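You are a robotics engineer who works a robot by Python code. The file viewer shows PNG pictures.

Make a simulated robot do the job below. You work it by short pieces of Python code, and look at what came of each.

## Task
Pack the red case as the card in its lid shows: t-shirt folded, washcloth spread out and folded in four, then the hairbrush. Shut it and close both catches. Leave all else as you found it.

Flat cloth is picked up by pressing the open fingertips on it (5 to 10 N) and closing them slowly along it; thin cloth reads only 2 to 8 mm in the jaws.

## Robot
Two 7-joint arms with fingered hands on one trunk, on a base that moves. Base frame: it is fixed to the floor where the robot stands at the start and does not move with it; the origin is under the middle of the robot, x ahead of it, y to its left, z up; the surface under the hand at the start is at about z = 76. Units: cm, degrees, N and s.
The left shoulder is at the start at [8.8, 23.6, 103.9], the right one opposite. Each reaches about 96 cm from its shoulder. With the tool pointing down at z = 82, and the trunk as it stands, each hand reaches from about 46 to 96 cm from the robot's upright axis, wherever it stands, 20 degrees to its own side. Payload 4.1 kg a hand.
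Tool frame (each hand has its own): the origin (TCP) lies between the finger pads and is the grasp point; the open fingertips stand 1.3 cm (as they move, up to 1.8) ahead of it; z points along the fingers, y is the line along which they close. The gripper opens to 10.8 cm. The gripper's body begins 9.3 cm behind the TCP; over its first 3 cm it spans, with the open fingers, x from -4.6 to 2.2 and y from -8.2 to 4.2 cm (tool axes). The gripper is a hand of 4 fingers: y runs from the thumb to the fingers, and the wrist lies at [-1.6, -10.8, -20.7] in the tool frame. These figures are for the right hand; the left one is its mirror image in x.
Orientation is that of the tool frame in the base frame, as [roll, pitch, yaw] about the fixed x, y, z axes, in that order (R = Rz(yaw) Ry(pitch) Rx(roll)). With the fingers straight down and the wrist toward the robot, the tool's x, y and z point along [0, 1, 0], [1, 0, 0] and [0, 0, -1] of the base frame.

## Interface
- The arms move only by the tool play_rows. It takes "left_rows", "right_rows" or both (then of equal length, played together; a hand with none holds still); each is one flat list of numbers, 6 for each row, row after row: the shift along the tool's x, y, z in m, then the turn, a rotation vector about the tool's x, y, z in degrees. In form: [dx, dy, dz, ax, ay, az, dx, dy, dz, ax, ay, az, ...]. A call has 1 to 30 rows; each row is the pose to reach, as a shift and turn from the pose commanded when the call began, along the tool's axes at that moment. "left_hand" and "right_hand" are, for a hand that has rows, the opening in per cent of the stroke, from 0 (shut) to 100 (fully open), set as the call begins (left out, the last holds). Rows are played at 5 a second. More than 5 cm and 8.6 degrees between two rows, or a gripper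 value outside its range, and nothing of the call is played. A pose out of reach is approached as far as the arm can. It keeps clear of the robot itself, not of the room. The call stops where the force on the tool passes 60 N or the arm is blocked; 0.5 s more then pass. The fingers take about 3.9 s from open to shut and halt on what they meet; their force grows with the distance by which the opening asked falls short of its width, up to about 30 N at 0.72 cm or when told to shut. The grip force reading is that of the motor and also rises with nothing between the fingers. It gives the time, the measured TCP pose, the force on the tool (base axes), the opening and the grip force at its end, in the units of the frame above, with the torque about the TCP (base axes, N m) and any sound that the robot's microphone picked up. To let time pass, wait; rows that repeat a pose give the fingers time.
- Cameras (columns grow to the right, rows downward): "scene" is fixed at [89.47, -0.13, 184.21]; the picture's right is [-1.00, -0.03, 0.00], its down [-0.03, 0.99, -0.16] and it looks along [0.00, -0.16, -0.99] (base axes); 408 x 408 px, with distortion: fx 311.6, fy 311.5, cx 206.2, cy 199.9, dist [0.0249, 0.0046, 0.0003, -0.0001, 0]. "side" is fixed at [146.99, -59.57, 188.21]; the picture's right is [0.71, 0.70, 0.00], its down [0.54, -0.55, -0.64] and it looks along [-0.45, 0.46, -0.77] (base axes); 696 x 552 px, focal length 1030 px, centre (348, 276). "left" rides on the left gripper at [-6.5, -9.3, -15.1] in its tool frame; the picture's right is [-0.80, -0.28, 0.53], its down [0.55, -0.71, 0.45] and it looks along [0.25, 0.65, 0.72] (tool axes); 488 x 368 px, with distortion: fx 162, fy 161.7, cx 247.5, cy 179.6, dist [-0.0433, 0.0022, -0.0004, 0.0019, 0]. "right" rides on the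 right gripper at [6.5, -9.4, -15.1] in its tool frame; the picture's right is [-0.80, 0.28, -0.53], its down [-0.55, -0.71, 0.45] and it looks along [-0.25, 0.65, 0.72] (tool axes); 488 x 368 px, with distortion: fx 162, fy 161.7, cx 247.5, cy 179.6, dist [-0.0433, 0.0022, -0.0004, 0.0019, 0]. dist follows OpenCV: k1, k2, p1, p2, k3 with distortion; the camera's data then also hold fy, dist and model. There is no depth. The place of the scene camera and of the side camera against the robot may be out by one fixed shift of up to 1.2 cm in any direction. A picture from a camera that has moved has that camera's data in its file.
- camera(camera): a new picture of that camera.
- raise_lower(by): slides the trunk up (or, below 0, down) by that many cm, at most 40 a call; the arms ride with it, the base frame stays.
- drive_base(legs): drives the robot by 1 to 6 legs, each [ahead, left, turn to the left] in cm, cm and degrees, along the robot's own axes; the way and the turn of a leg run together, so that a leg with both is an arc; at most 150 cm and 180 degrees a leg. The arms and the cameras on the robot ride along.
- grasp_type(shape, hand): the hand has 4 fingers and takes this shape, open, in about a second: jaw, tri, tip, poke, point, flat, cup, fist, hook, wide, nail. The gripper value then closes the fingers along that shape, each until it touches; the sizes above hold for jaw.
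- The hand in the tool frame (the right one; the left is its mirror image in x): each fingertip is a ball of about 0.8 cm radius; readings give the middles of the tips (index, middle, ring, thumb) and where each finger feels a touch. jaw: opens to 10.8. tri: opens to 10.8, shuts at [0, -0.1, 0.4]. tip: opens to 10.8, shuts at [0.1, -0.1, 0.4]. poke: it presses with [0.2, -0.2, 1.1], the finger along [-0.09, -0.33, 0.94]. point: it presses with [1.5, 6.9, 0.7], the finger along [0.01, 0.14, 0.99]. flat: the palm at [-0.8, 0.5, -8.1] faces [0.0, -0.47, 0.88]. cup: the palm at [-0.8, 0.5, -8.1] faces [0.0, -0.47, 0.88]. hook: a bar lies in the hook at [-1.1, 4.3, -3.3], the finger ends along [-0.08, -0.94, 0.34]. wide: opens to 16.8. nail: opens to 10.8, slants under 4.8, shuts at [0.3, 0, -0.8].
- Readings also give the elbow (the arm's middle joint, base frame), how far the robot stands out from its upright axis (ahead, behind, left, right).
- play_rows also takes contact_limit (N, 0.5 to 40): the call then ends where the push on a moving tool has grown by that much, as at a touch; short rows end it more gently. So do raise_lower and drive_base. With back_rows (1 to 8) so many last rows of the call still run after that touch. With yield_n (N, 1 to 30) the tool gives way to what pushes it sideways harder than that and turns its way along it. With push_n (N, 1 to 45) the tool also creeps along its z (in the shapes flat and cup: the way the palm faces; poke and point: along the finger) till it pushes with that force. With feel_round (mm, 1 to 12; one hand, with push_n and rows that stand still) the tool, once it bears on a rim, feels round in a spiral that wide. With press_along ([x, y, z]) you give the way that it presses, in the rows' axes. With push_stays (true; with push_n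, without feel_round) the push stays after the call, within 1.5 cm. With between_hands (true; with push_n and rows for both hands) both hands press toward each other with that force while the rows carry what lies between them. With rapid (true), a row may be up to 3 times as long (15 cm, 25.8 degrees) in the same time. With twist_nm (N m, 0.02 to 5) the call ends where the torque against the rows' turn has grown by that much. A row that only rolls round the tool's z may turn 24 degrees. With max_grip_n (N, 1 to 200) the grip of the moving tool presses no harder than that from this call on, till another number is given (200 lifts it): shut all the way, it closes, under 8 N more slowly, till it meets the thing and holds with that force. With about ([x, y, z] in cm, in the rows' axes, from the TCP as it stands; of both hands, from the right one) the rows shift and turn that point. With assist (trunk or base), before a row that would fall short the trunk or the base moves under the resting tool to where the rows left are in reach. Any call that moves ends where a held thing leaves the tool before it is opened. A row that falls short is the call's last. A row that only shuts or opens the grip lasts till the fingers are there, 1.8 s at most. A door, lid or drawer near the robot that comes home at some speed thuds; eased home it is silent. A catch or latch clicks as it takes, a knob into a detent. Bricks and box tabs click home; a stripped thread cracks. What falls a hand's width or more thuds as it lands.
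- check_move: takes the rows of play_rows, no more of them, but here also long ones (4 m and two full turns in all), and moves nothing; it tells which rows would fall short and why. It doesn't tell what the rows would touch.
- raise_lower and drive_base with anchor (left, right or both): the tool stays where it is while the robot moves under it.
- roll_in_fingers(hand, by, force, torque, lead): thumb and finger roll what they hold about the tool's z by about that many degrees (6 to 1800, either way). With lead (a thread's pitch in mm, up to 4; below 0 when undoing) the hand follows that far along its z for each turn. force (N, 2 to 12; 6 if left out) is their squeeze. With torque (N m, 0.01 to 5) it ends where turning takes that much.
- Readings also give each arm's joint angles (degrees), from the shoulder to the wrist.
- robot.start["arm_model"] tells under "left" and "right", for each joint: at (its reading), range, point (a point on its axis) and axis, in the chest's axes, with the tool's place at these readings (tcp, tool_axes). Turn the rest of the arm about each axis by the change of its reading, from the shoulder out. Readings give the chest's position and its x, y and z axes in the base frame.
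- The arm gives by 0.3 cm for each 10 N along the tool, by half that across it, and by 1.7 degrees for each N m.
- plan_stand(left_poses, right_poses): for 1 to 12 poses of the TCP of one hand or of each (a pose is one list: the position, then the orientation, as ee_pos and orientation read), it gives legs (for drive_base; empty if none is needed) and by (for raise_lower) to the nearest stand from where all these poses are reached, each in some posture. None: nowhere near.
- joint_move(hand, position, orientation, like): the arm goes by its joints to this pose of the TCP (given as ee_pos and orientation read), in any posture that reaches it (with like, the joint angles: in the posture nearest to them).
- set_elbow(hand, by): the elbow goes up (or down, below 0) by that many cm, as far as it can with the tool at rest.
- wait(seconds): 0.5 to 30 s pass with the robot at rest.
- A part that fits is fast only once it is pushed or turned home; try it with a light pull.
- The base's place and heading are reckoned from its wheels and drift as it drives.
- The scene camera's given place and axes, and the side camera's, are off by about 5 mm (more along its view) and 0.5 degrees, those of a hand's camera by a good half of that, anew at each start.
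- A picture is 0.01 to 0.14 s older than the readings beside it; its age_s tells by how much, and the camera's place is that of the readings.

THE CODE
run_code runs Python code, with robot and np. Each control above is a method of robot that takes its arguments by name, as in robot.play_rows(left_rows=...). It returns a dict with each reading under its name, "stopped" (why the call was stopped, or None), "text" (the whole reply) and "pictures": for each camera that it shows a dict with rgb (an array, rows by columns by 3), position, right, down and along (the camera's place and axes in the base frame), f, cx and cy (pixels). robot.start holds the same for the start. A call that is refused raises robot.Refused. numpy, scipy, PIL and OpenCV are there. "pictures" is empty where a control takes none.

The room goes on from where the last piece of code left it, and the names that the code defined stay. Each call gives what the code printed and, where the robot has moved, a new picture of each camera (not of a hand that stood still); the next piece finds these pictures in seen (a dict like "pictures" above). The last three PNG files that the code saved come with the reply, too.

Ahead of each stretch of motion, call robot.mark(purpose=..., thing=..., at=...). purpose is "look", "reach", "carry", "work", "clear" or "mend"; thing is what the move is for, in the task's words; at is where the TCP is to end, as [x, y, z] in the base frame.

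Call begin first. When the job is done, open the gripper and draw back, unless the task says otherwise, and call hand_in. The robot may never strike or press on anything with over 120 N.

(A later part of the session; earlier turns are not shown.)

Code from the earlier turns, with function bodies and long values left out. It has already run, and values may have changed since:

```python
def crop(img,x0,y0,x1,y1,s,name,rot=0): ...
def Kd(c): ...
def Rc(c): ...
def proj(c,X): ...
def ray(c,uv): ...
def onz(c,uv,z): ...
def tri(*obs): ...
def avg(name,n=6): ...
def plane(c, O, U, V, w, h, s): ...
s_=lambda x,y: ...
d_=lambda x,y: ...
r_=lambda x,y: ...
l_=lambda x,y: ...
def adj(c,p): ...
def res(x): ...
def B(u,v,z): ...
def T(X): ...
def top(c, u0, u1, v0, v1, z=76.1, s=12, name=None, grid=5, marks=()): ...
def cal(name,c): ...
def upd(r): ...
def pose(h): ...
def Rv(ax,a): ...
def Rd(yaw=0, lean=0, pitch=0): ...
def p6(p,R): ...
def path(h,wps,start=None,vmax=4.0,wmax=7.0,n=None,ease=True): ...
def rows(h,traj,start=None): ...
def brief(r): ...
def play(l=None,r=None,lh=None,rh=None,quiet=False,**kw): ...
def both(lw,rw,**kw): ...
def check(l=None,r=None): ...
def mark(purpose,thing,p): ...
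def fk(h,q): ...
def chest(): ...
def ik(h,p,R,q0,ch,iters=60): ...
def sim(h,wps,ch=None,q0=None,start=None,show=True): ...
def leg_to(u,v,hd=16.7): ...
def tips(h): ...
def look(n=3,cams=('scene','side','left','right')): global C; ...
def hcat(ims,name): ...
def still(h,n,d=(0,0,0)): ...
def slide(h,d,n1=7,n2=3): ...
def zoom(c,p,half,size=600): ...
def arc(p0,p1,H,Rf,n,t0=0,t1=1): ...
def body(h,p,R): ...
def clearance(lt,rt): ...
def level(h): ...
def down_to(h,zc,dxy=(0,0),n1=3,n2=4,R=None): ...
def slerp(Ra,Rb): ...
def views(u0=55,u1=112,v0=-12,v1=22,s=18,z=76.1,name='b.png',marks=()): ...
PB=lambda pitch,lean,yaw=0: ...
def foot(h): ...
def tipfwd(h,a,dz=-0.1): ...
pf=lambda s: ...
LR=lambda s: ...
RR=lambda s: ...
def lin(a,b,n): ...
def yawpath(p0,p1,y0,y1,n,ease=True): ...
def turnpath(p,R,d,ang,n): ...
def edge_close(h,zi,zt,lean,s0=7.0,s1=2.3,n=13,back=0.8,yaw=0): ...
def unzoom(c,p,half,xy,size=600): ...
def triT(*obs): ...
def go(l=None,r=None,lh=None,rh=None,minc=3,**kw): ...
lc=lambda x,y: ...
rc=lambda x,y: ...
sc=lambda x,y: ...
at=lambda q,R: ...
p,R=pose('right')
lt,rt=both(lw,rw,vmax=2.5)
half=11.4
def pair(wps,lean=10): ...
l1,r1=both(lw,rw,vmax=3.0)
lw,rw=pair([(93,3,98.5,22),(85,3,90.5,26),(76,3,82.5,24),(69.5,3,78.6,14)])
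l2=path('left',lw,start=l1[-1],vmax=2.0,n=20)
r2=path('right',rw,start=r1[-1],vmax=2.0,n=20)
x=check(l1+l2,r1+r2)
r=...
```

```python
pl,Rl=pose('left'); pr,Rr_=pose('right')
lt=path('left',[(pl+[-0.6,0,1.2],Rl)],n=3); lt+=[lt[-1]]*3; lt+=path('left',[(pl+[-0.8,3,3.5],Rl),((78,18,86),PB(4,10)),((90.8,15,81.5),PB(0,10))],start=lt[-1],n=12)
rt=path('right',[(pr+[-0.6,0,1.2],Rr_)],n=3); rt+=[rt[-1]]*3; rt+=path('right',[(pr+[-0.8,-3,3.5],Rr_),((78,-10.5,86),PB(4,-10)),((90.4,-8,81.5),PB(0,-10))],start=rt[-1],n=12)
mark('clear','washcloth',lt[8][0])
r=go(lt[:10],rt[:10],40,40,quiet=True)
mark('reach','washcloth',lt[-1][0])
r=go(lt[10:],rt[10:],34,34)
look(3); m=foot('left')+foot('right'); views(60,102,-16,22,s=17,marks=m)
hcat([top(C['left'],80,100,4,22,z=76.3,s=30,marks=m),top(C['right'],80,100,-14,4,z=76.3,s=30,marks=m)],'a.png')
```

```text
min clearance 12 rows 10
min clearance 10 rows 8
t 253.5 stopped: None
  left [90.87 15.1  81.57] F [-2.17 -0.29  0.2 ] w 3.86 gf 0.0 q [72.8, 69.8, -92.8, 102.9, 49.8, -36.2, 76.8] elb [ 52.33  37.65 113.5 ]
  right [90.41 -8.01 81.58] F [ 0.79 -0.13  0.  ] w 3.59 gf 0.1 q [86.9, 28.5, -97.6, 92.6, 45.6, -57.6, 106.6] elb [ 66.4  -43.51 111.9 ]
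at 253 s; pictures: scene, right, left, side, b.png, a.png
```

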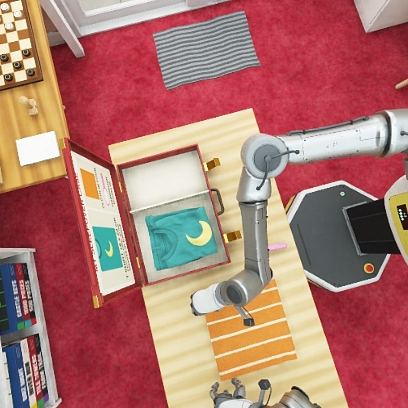

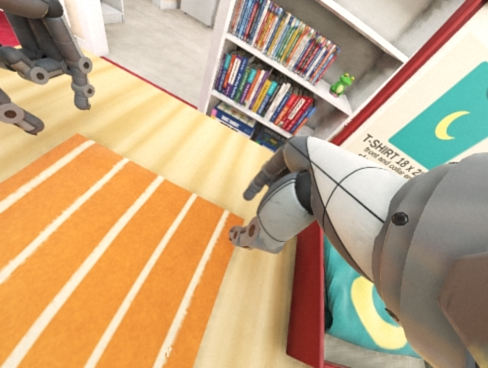

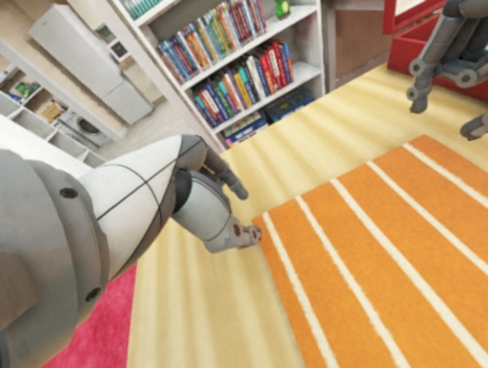

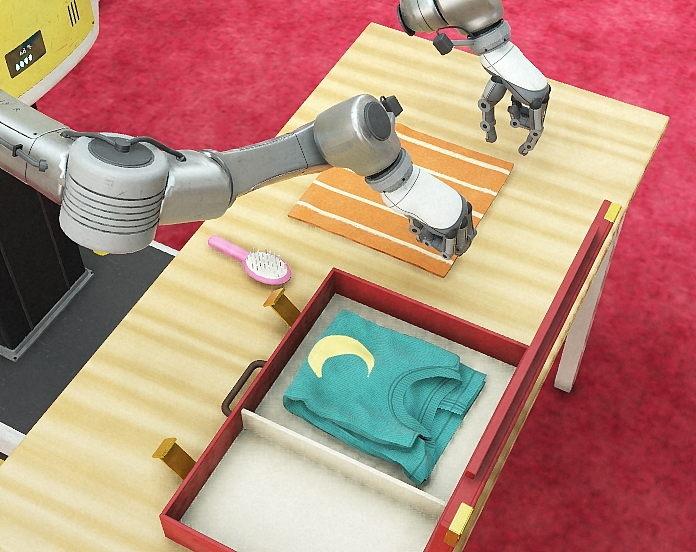

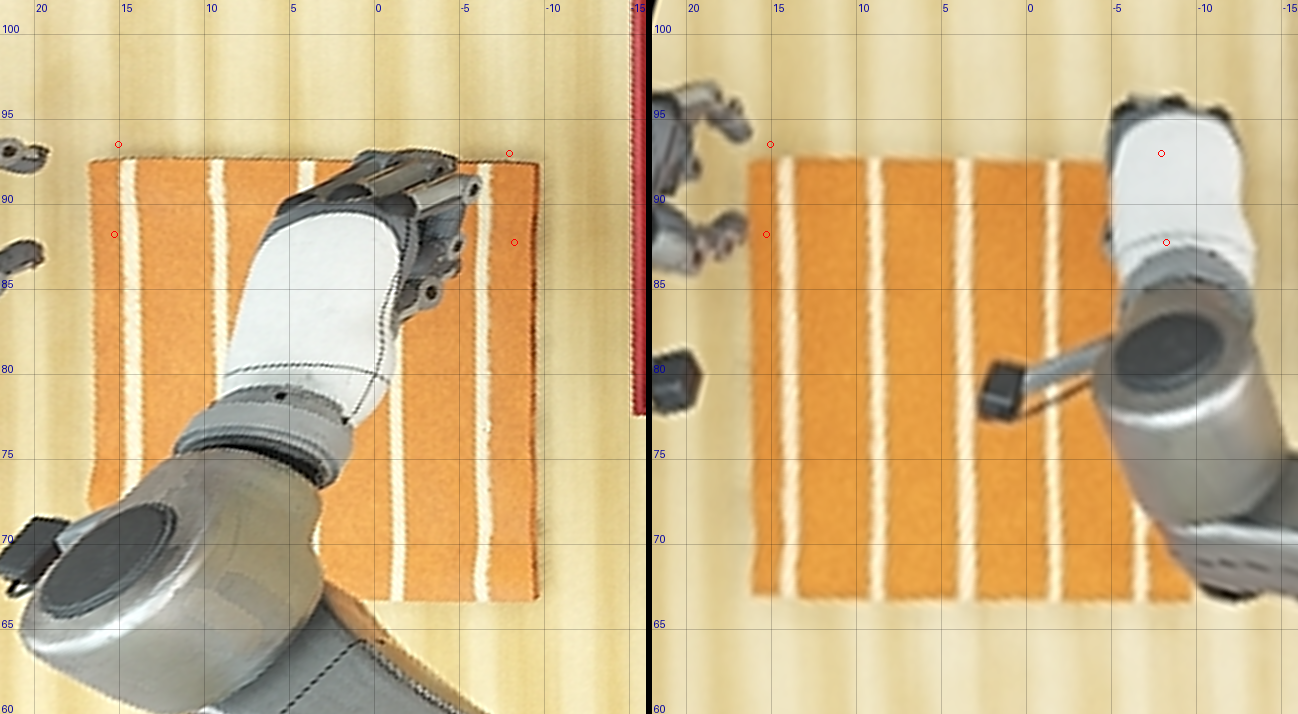

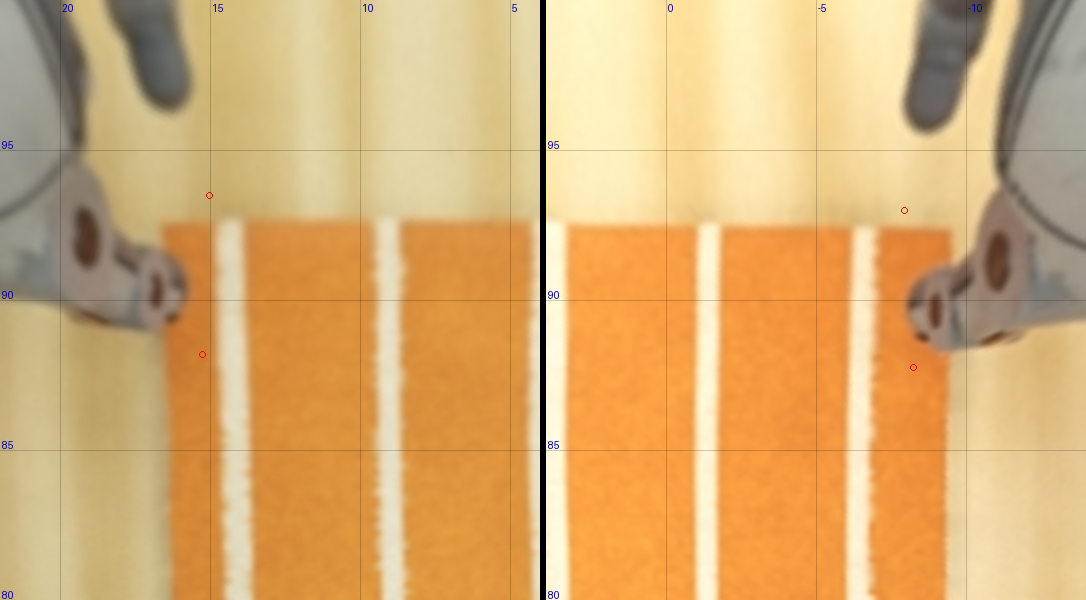

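```python
r=upd(robot.wait(seconds=1.0))
mark('reach','washcloth',(90.7,14.8,77.4))
r=play(down_to('left',77.0,(-0.15,-0.3),n1=5,n2=5),down_to('right',77.0,(0.1,0.3),n1=5,n2=5),push_n=7)
print(tips('left')[[0,3]],tips('right')[[0,3]])
```

```text
t 256.7 stopped: None
  left [90.71 14.68 77.55] F [-1.12 -2.69  9.2 ] w 3.54 gf 0.0 q [67.6, 66.8, -91.3, 99.8, 44.8, -34.9, 78.9] elb [ 52.82  37.19 110.4 ]
  right [90.36 -7.69 77.64] F [ 0.7  -0.11  7.2 ] w 3.43 gf 0.0 q [82.4, 26.0, -98.1, 89.2, 40.1, -56.3, 107.9] elb [ 66.16 -42.91 108.4 ]
[[93.33 14.6  77.14]
 [88.05 14.81 77.14]] [[92.95 -7.63 77.22]
 [87.71 -7.85 77.17]]
at 257 s; pictures: scene, right, left, side
```

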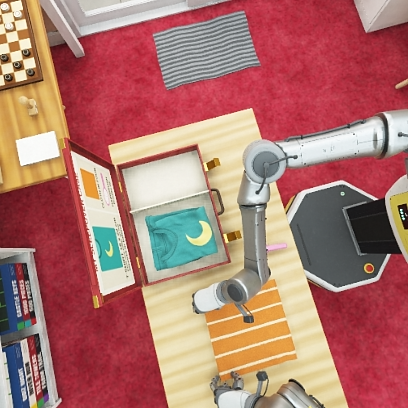

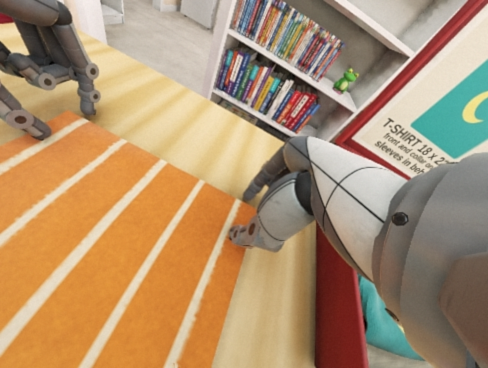

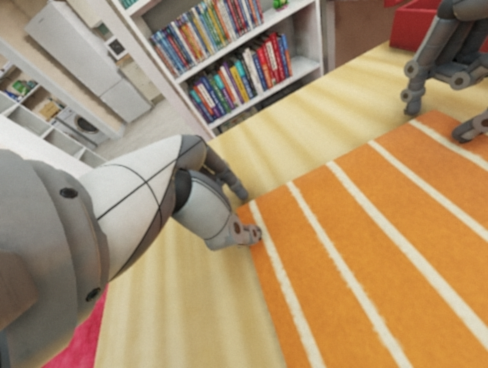

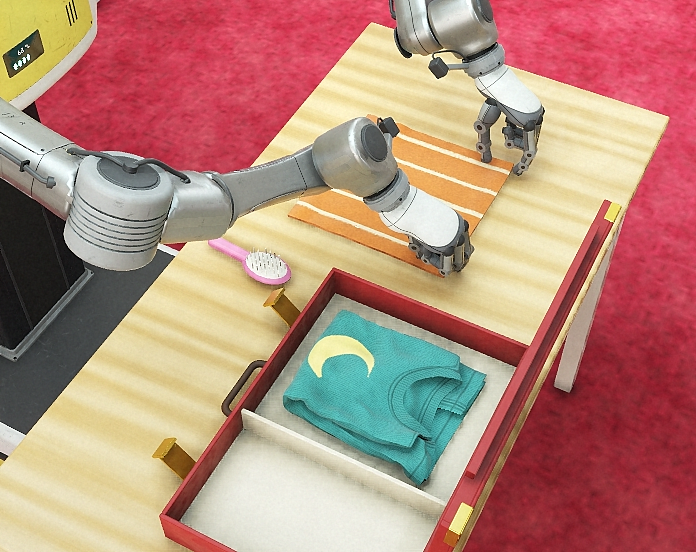

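```python
mark('work','washcloth',(89.3,14.7,77.5))
r=play(tipfwd('left',3.2,0),tipfwd('right',3.6,-0.05),push_n=7,quiet=True)
r=play(slide('left',(-1.4,0,0),7,4),slide('right',(-1.4,0,0),7,4),0,0,push_n=7)
print(tips('left')[[0,3]],tips('right')[[0,3]])
look(2)
hcat([zoom(C['left'],pose('right')[0],7),zoom(C['right'],pose('left')[0],7)],'a.png'); views(60,102,-16,22,s=17)
```

```text
t 260.1 stopped: None
  left [89.33 14.78 77.42] F [-0.89  1.21  5.8 ] w 0.0 gf 29.8 q [68.6, 67.7, -92.2, 101.7, 48.1, -36.2, 77.4] elb [ 52.59  37.47 111.1 ]
  right [89.08 -7.7  77.52] F [ 2.14 -1.58  6.  ] w 0.0 gf 29.9 q [82.6, 26.5, -97.3, 90.7, 44.0, -57.0, 106.3] elb [ 66.19 -43.14 108.7 ]
[[89.79 14.49 76.94]
 [88.23 14.66 77.16]] [[89.69 -7.41 77.01]
 [87.91 -7.56 77.23]]
at 261 s; pictures: scene, right, left, side, a.png, b.png
```

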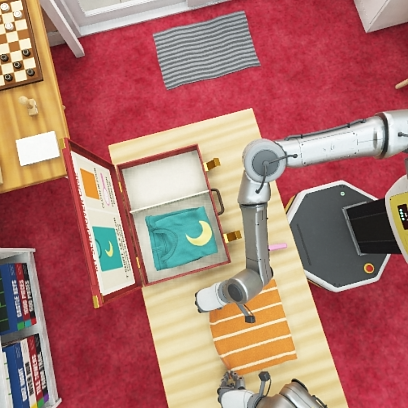

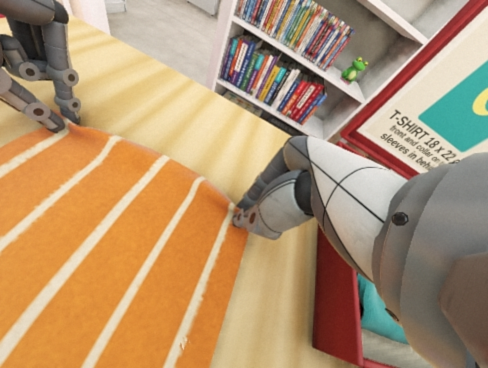

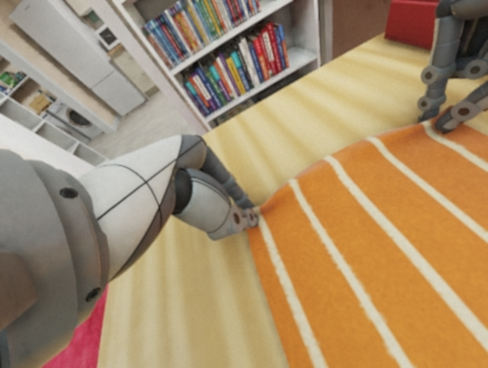

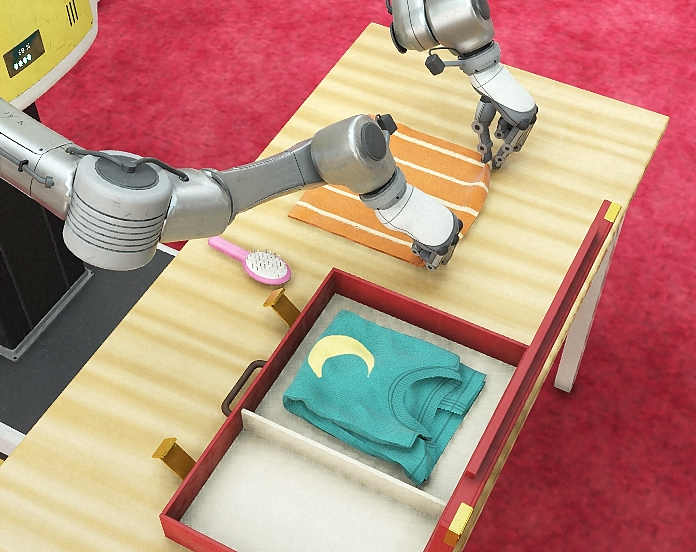

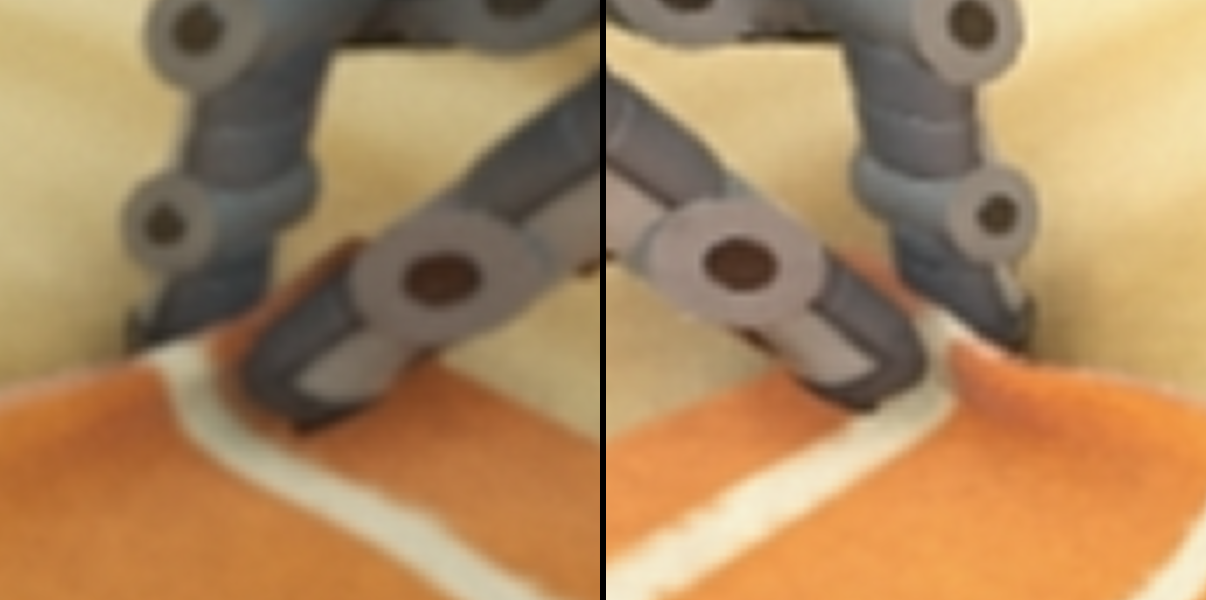

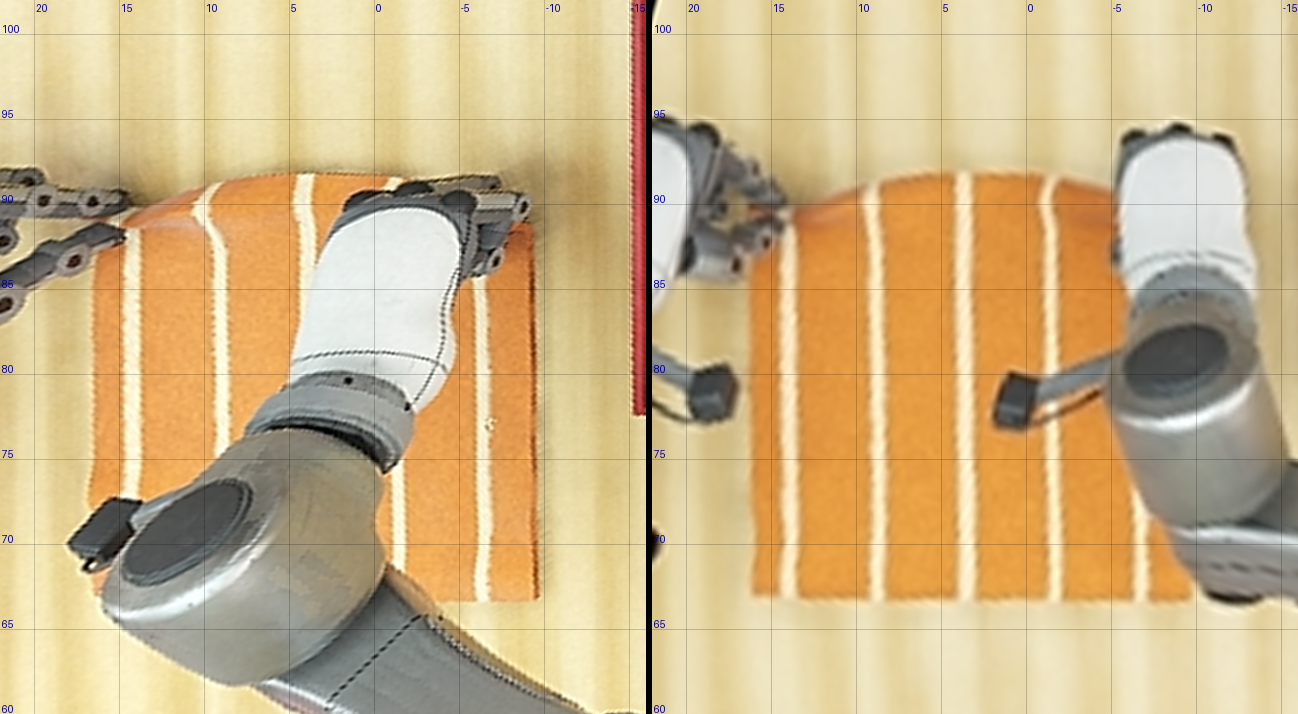

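```python
Lp0,LR0=pose('left'); Rp0,RR0=pose('right')
Lp1,Rp1=np.array([71.2,14.6,79.2]),np.array([71.0,-7.8,79.2])
pf=lambda s:55*np.clip((s-0.1)/0.9,0,1)
LR=lambda s:Rv([0,1,0],-pf(s))@LR0
RR=lambda s:Rv([0,1,0],-pf(s))@RR0
lt=arc(Lp0,Lp1,6.0,LR,18); rt=arc(Rp0,Rp1,6.0,RR,18)
mark('work','washcloth',lt[-1][0])
r=go(lt,rt)
if r:
    look(2); views(58,90,-14,20,s=19); crop(C['side']['rgb'],230,60,520,280,4.5,'a.png')
```

```text
min clearance 10 rows 18
t 265.0 stopped: None
  left [71.18 14.57 79.  ] F [-1.69 -0.75  1.  ] w 0.0 gf 29.6 q [15.1, 74.6, -68.5, 117.3, -70.8, -58.5, 138.6] elb [33.33 44.29 99.  ]
  right [70.92 -7.74 78.91] F [-0.8   1.49  0.  ] w 0.0 gf 30.5 q [69.1, 15.4, -120.2, 110.2, -25.5, -115.0, 132.0] elb [ 63.21 -39.53  96.6 ]
at 266 s; pictures: scene, right, left, side, b.png, a.png
```

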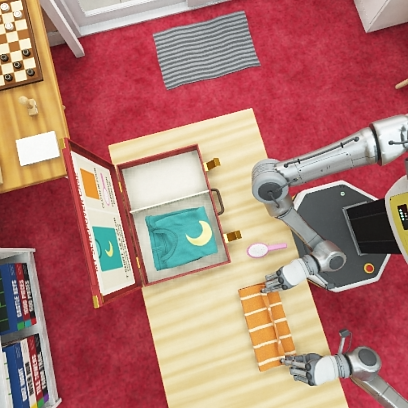

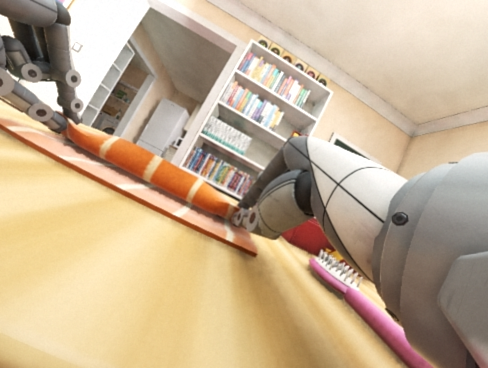

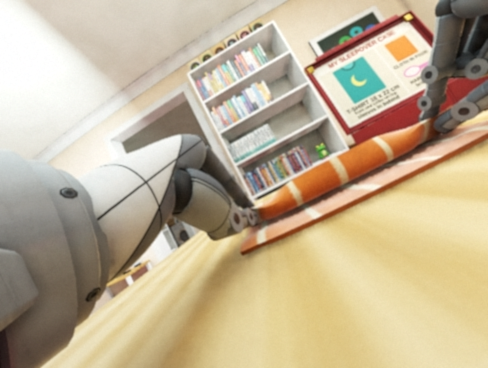

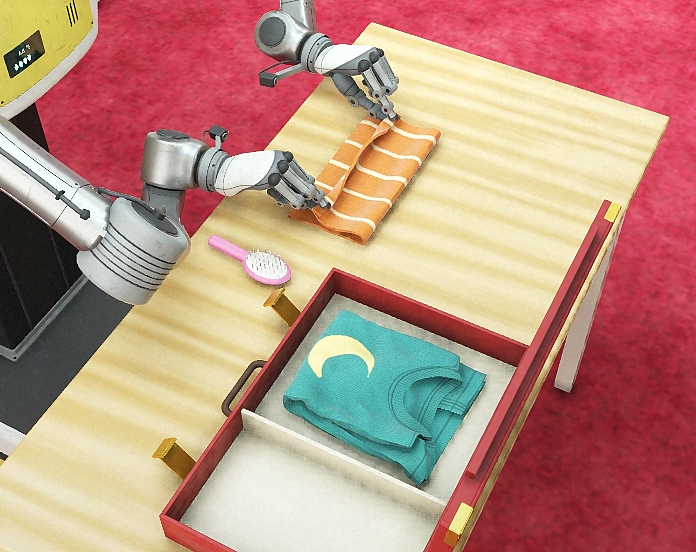

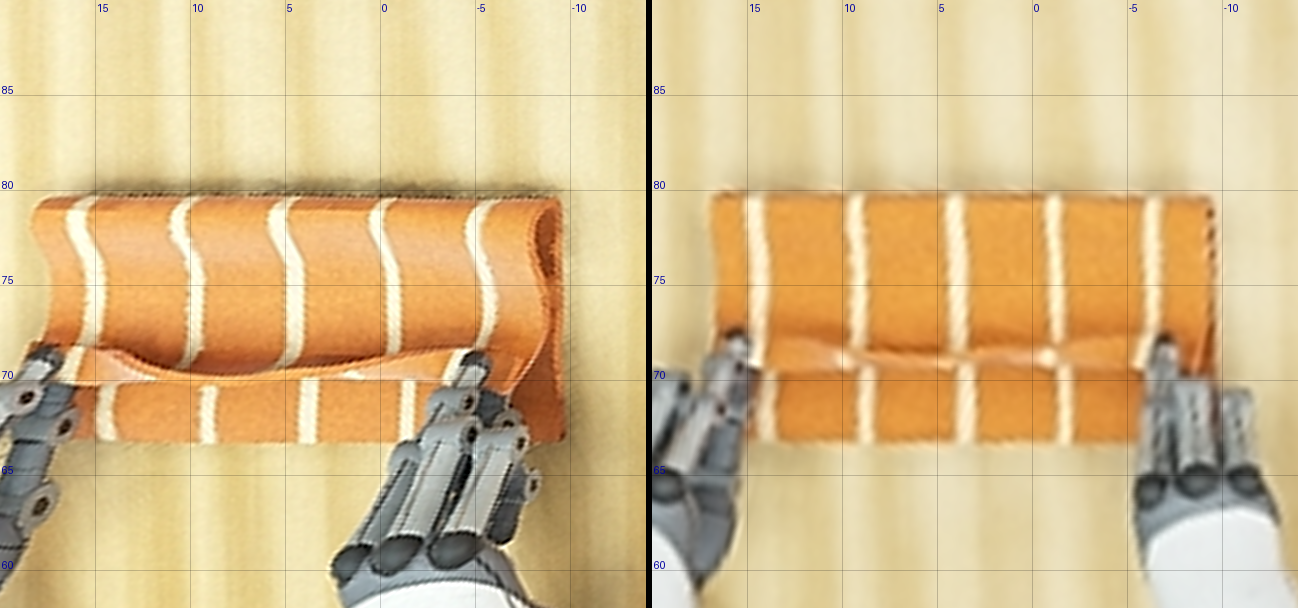

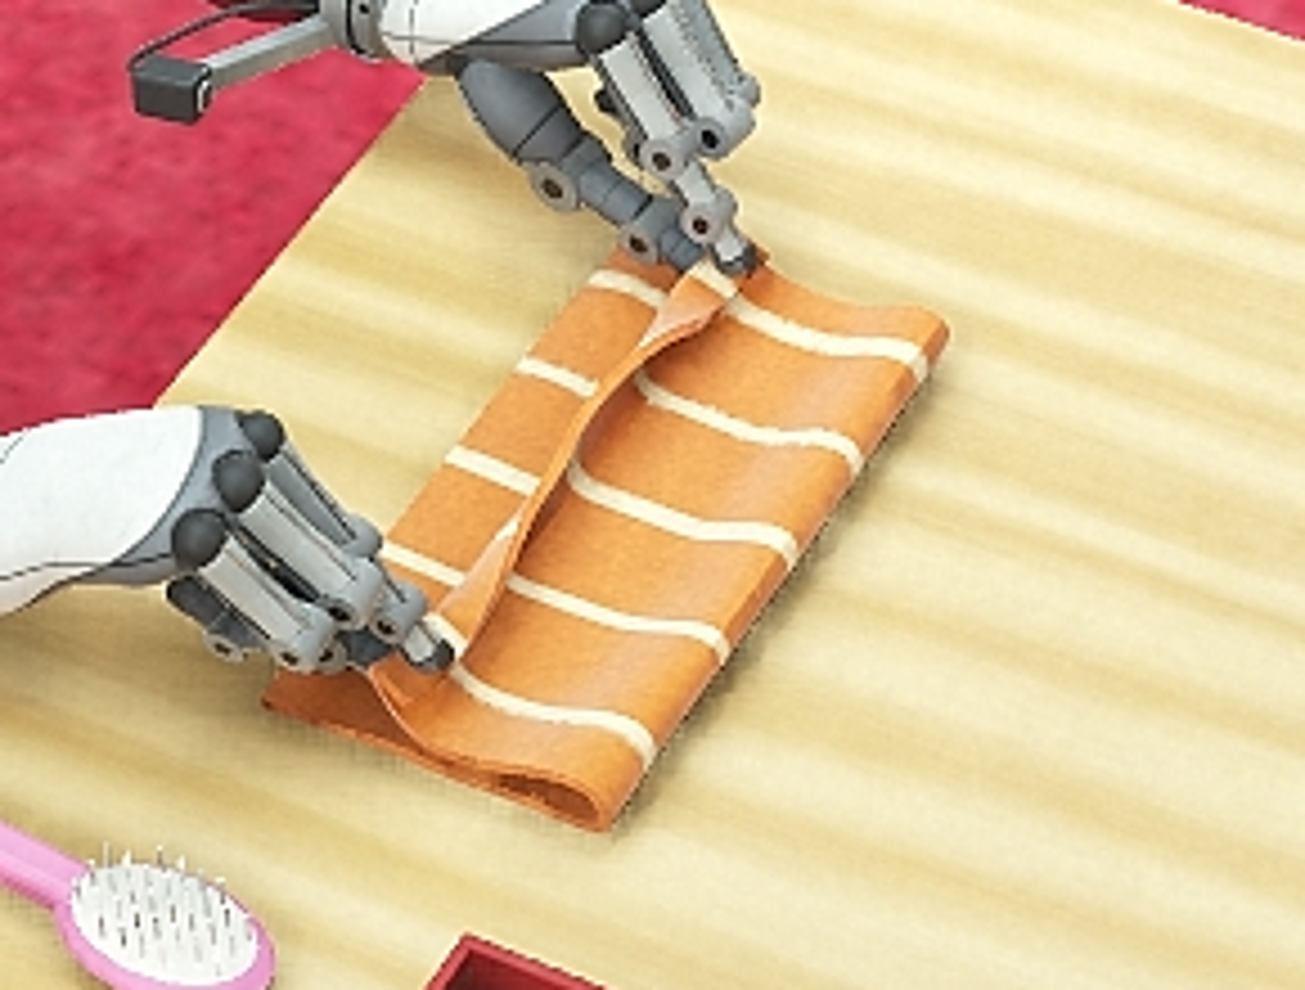

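```python
pl,Rl=pose('left'); pr,Rr_=pose('right'); Q=Rv([0,1,0],6)
mark('work','washcloth',pl+[-1.1,0,0])
r=go(path('left',[(pl+[-1.15,0,0],Q@Rl)],n=4),path('right',[(pr+[-1.0,-0.1,0.05],Q@Rr_)],n=4),quiet=True)
pl,Rl=pose('left'); pr,Rr_=pose('right'); Q=Rv([0,1,0],5)
lt=path('left',[(pl+[0,0,0.8],Rl)],n=3); lt+=[lt[-1]]*2; lt+=path('left',[(pl+[-2.2,1.6,1.0],Rl),(pl+[-2,7,3.5],Q@Q@Rl)],start=lt[-1],n=7)
rt=path('right',[(pr+[0,0,0.8],Rr_)],n=3); rt+=[rt[-1]]*2; rt+=path('right',[(pr+[-2.2,-1.6,1.0],Q@Rr_),(pr+[-1.5,-5.5,5],Q@Q@Q@Rr_)],start=rt[-1],n=7)
mark('clear','washcloth',lt[-1][0])
r=go(lt,rt,32,32)
look(3); views(58,90,-14,20,s=19); crop(C['side']['rgb'],230,60,520,280,4.5,'a.png')
```

```text
min clearance 10 rows 4
min clearance 10 rows 12
t 270.2 stopped: None
  left [68.01 21.51 82.54] F [-1.64 -0.24 -0.6 ] w 3.48 gf 0.1 q [14.4, 96.1, -66.3, 126.5, -58.1, -44.7, 146.5] elb [ 29.97  46.66 112.6 ]
  right [ 68.4  -13.39  83.93] F [ 1.34  1.69 -0.6 ] w 3.62 gf 0.0 q [53.2, 29.4, -92.9, 132.5, -21.1, -105.9, 105.0] elb [ 58.32 -50.59  91.2 ]
at 270 s; pictures: scene, right, left, side, b.png, a.png
```

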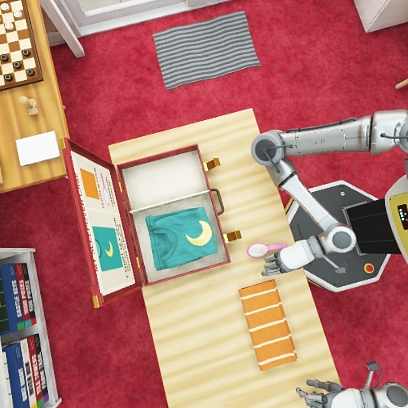

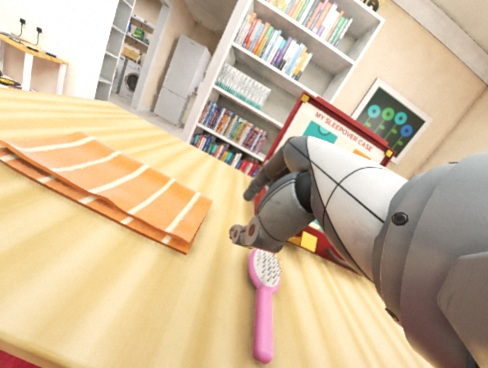

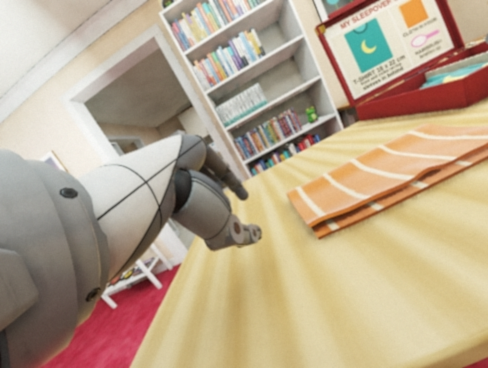

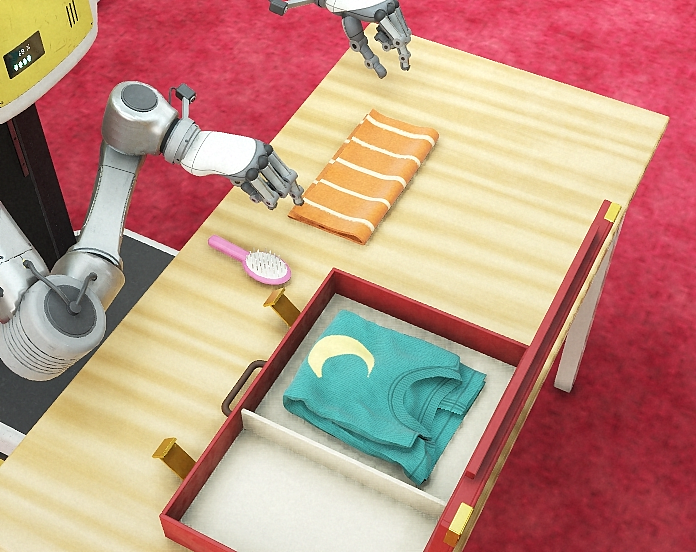

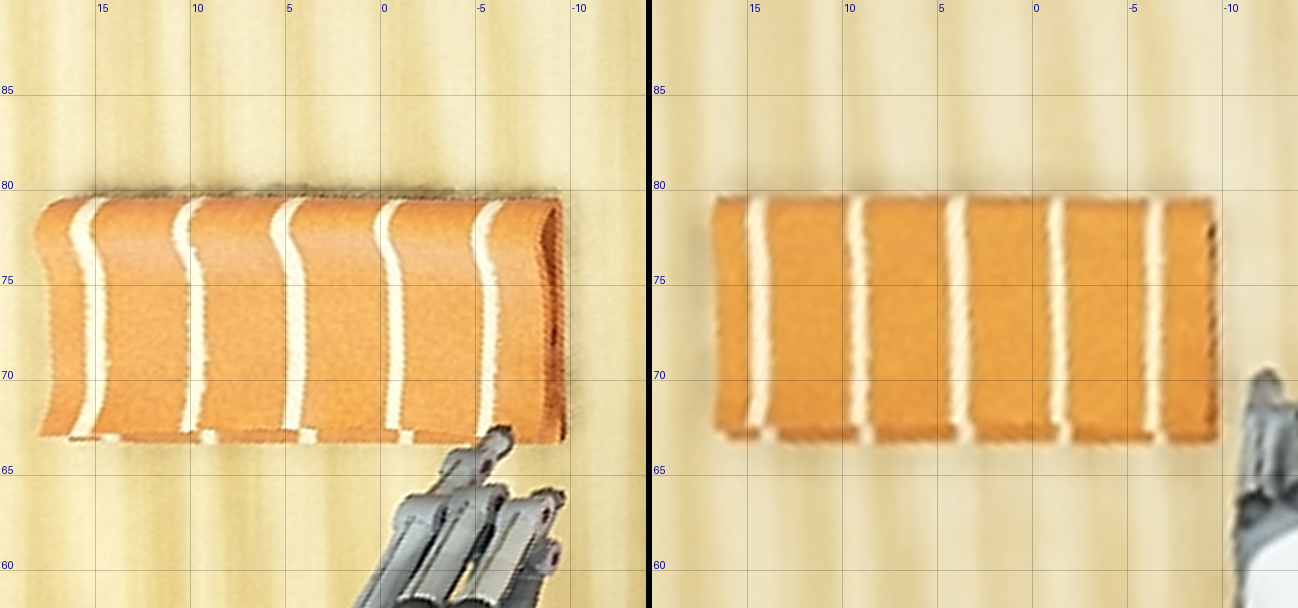

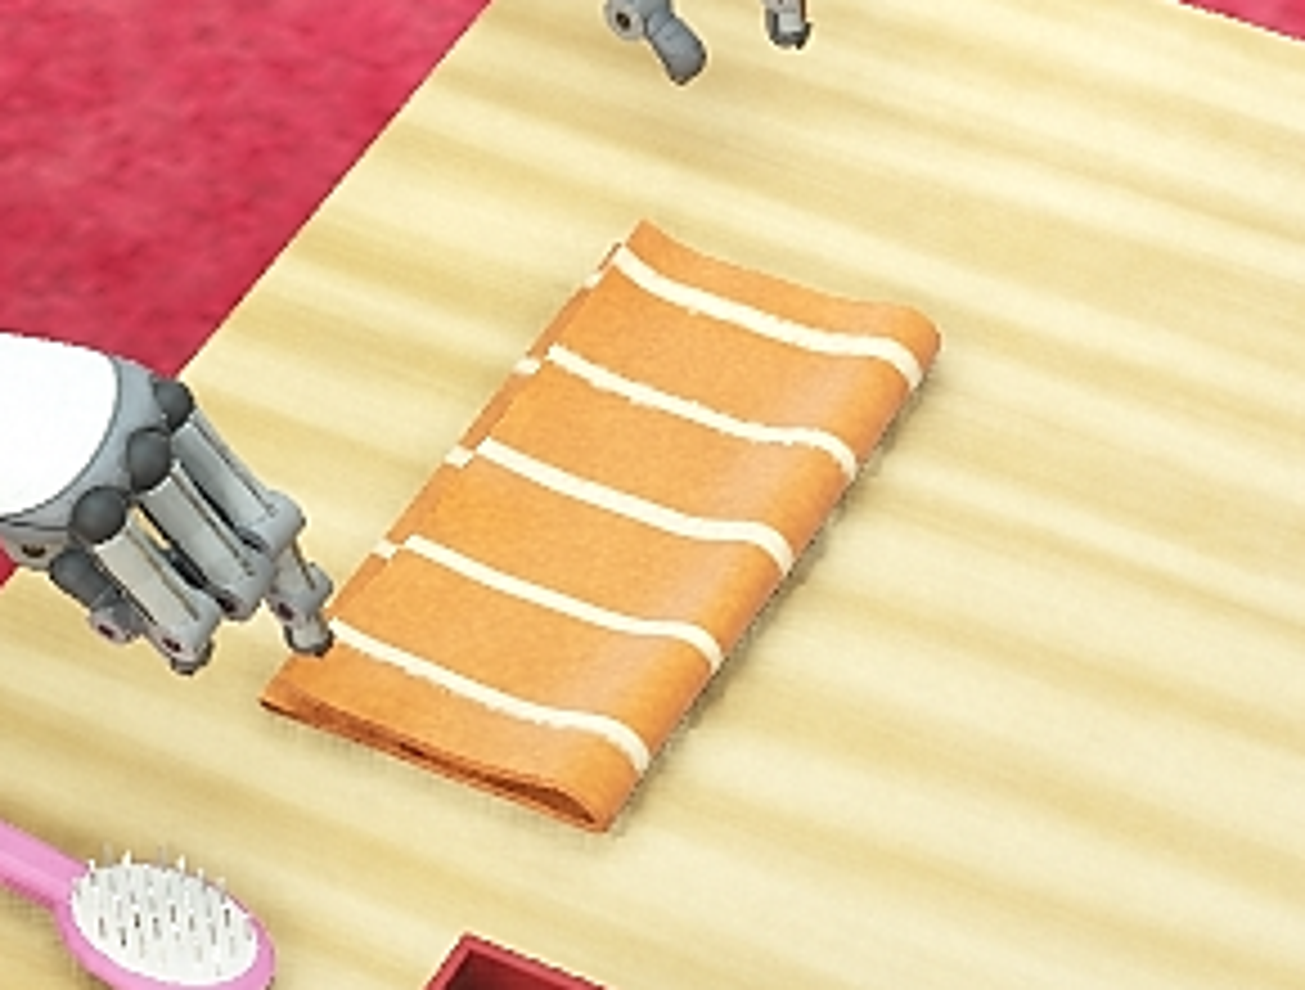

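```python
RLs=Rd(-90,0,-5)
lt=path('left',[((71,14,86.5),Rd(-40,8,12)),((72.6,-3,84),Rd(-80,0,-2)),((72.6,-7.2,80.2),RLs)])
rt=path('right',[((70,-22,88),Rd(20,-8,12)),((73,-29,89),Rd(55,0,5))],n=len(lt)-2)
mark('reach','washcloth',lt[-1][0])
r=go(lt,rt,42,45)
if r:
    look(3); m=foot('left'); print(tips('left')[[0,3]])
    top(C['left'],62,84,-14,10,z=76.5,s=34,marks=m,name='a.png')
    sim('left',[((72.6,-5.5,77.6),RLs),((72.6,3.5,85),Rd(-90,0,22)),((72.6,13,79.8),Rd(-90,0,50))])
```

```text
min clearance 12 rows 18
t 275.0 stopped: None
  left [72.68 -7.17 80.13] F [-1.93 -0.15 -0.6 ] w 4.67 gf 0.1 q [70.5, 53.8, -80.1, 96.5, -74.5, 49.6, 136.3] elb [ 58.68  30.63 108.3 ]
  right [ 73.07 -29.04  88.99] F [ 0.84 -0.67 -0.1 ] w 4.81 gf 0.1 q [47.9, 64.8, -48.2, 135.2, 63.7, -58.3, 24.6] elb [ 49.69 -69.62 103.3 ]
[[ 72.64 -10.26  79.5 ]
 [ 72.94  -4.06  80.04]]
left [72.6 -5.5 77.6] err 0.00 margin 40 [ 67.  54. -81.  95. -74.  48. 132.] elb [ 58.  31. 107.] wr [74.  3. 99.]
left [72.6  3.5 85. ] err 0.00 margin 48 [ 46.  68. -60.  95. -41.  53.  95.] elb [ 47.  40. 103.] wr [ 74.  21. 100.]
left [72.6 13.  79.8] err 0.00 margin 37 [ 27.  60. -50.  72. -17.  78.  64.] elb [42. 39. 94.] wr [74. 36. 85.]
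at 275 s; pictures: scene, right, left, side, a.png
```

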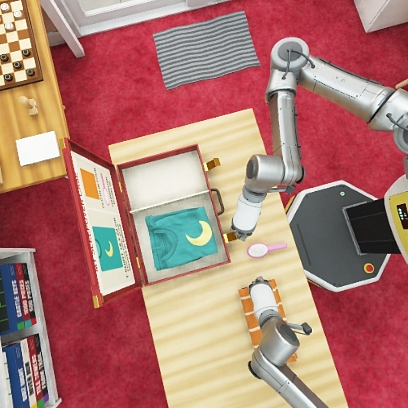

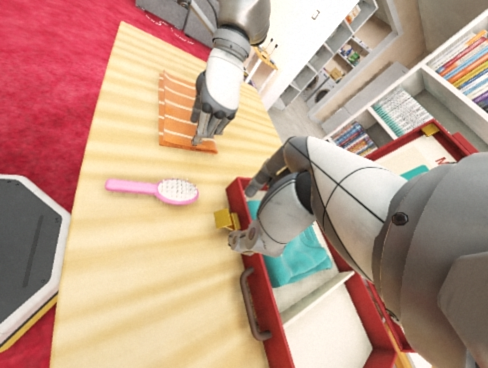

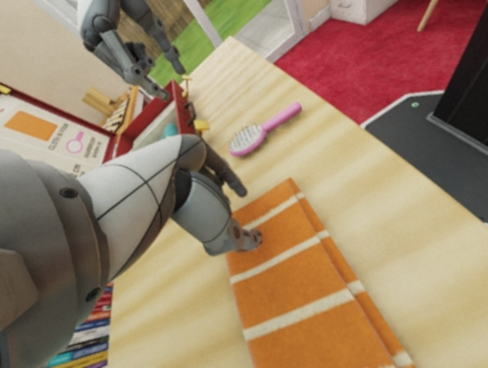

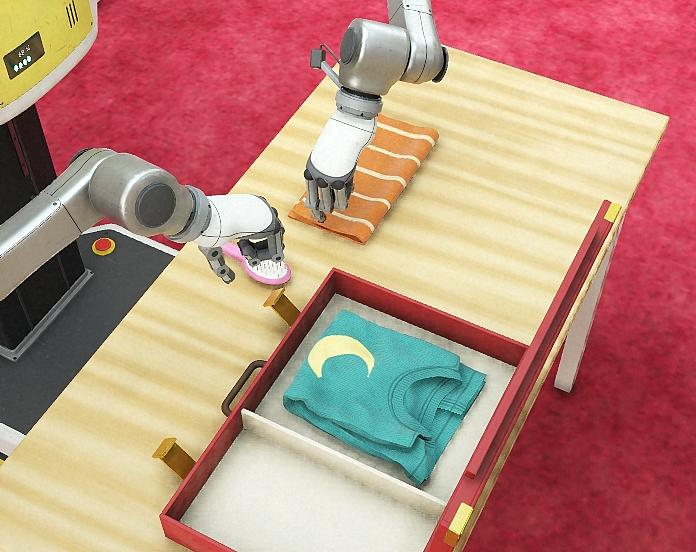

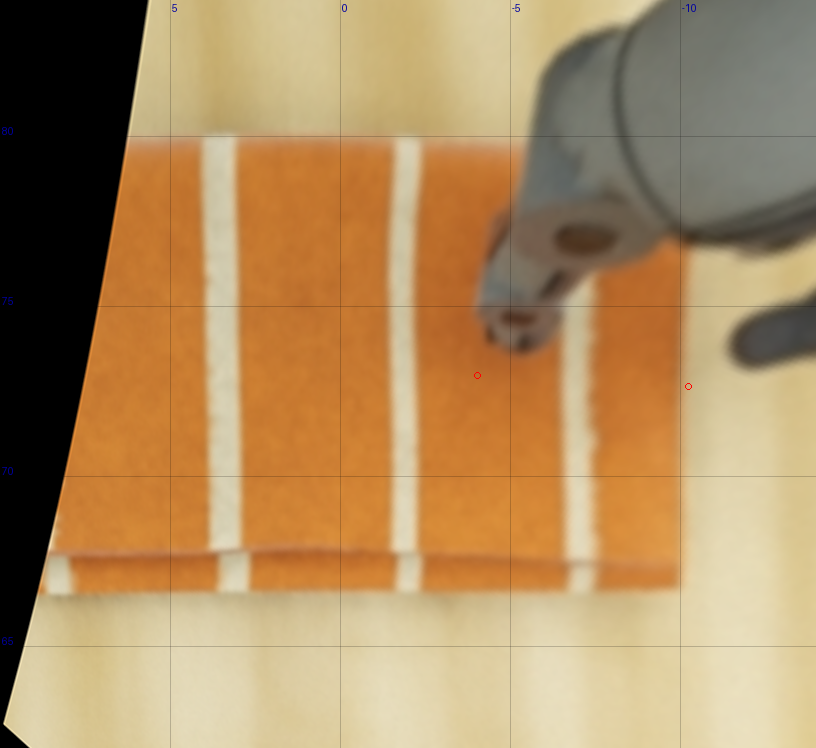

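```python
mark('reach','washcloth',(72.7,-7.6,77.6))
r=play(down_to('left',77.15,(0,-0.45),n1=4,n2=5,R=pose('left')[1]),None,push_n=7)
print(tips('left')[[0,3]])
mark('work','washcloth',(72.7,-5.8,77.6))
p,R=pose('left'); th=tips('left')[3]; lt=[]
for i in range(1,13):
    s=max(2.2,6.2-0.55*(i-0.5)); Rk=Rd(-90,0,-np.degrees(np.arcsin(0.5/s)))
    lt.append((th+[0,-0.5*(6.2-s)/4,0]-Rk@np.array([0.2,-s/2,0.33]),Rk))
r=go(lt,None,0,push_n=6)
print(tips('left')[[0,3]])
look(2); hcat([zoom(C['left'],pose('left')[0],8),zoom(C['side'],pose('left')[0],9)],'a.png')
```

```text
t 277.3 stopped: None
  left [72.68 -7.56 77.53] F [-1.81  3.36  7.4 ] w 4.43 gf 0.1 q [68.4, 52.0, -80.7, 94.7, -75.6, 47.8, 135.0] elb [ 58.75  30.19 106.6 ]
  right [ 73.03 -29.01  89.02] F [-0.57  0.17  0.  ] w 4.81 gf 0.0 q [47.9, 64.8, -48.2, 135.1, 63.8, -58.3, 24.5] elb [ 49.72 -69.52 103.3 ]
   left_touch [[-0.28, 3.12, 1.28], None, None, None]
[[ 72.64 -10.36  76.95]
 [ 72.91  -4.61  77.51]]
min clearance 12 rows 12
t 280.2 stopped: None
  left [72.74 -6.35 77.62] F [-1.65 -0.97  6.4 ] w 0.0 gf 29.3 q [74.0, 50.4, -84.9, 94.6, -80.8, 52.7, 142.8] elb [ 60.3   28.37 109.2 ]
  right [ 73.03 -29.05  89.01] F [-0.7   0.11  0.  ] w 4.81 gf 0.2 q [47.9, 64.8, -48.2, 135.1, 63.8, -58.3, 24.5] elb [ 49.72 -69.52 103.3 ]
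[[72.67 -6.96 76.95]
 [72.78 -4.93 77.5 ]]
at 280 s; pictures: scene, left, side, a.png
```

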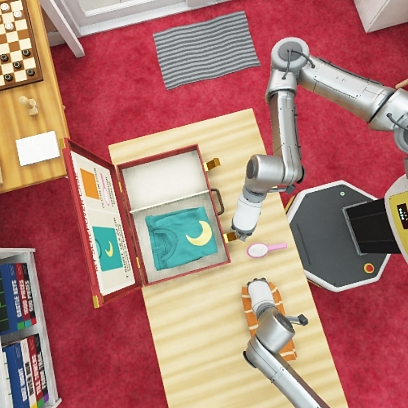

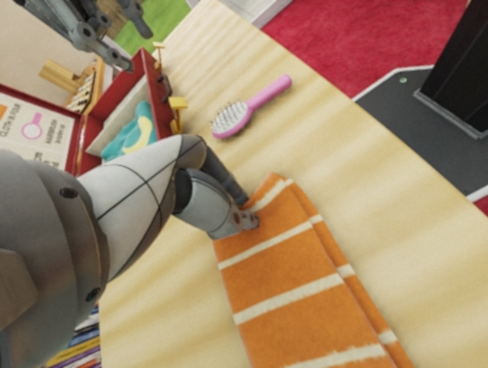

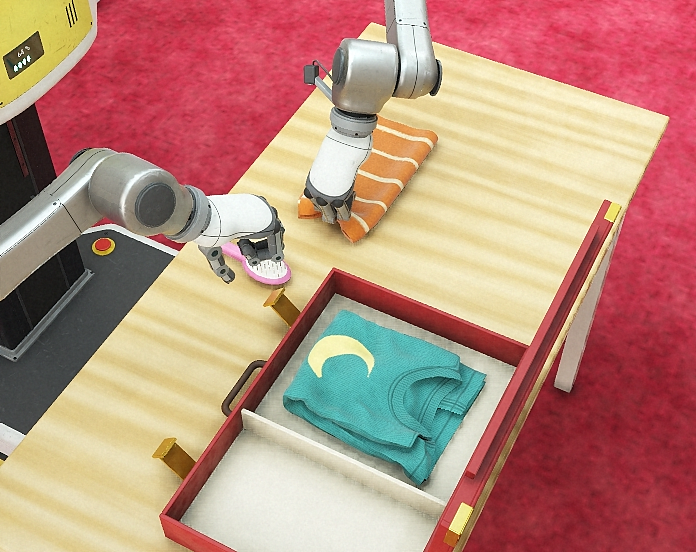

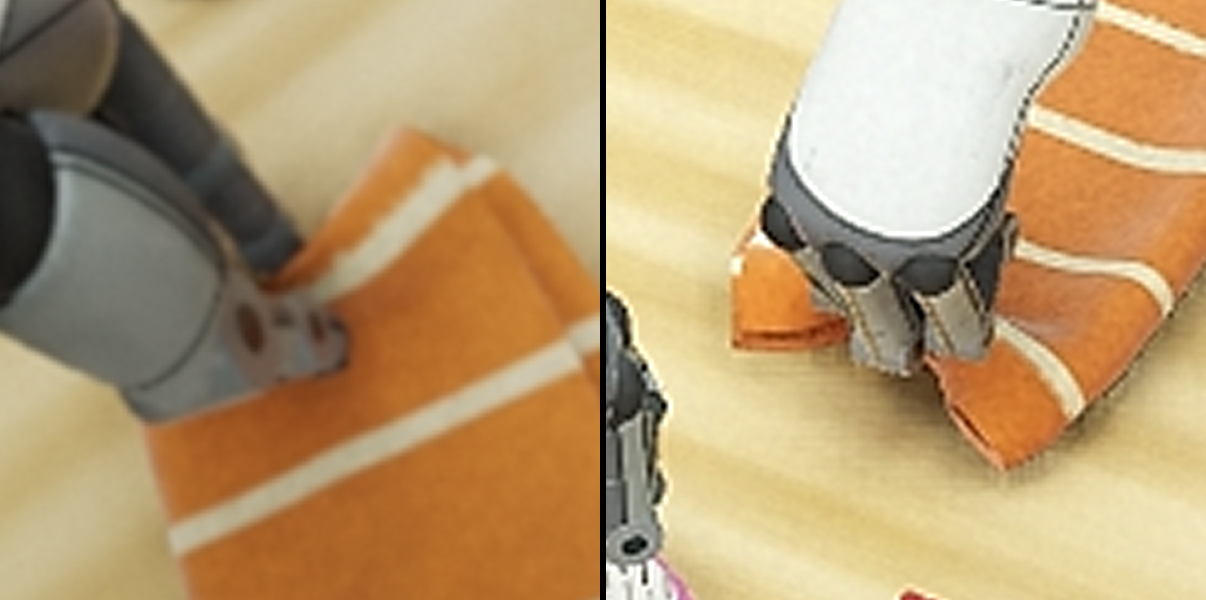

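```python
Lp0,LR0=pose('left'); Lp1=np.array([72.8,12.4,80.0])
LR=lambda s:Rd(-90,0,-13+66*np.clip((s-0.05)/0.95,0,1))
lt=arc(Lp0,Lp1,6.8,LR,18)
mark('work','washcloth',lt[-1][0])
r=go(lt[:9],None)
look(2); views(60,88,-14,22,s=18); crop(C['side']['rgb'],250,60,500,260,5,'a.png')
```

```text
min clearance 12 rows 9
t 283.2 stopped: None
  left [72.74  3.06 85.25] F [-0.97  0.6   0.8 ] w 0.0 gf 30.4 q [48.5, 68.7, -60.9, 96.3, -45.3, 52.8, 100.7] elb [ 47.73  40.07 104.6 ]
  right [ 73.06 -28.99  89.  ] F [-0.25 -0.13 -0.3 ] w 4.81 gf 0.1 q [47.9, 64.8, -48.2, 135.1, 63.8, -58.3, 24.5] elb [ 49.72 -69.52 103.3 ]
at 283 s; pictures: scene, left, side, b.png, a.png
```

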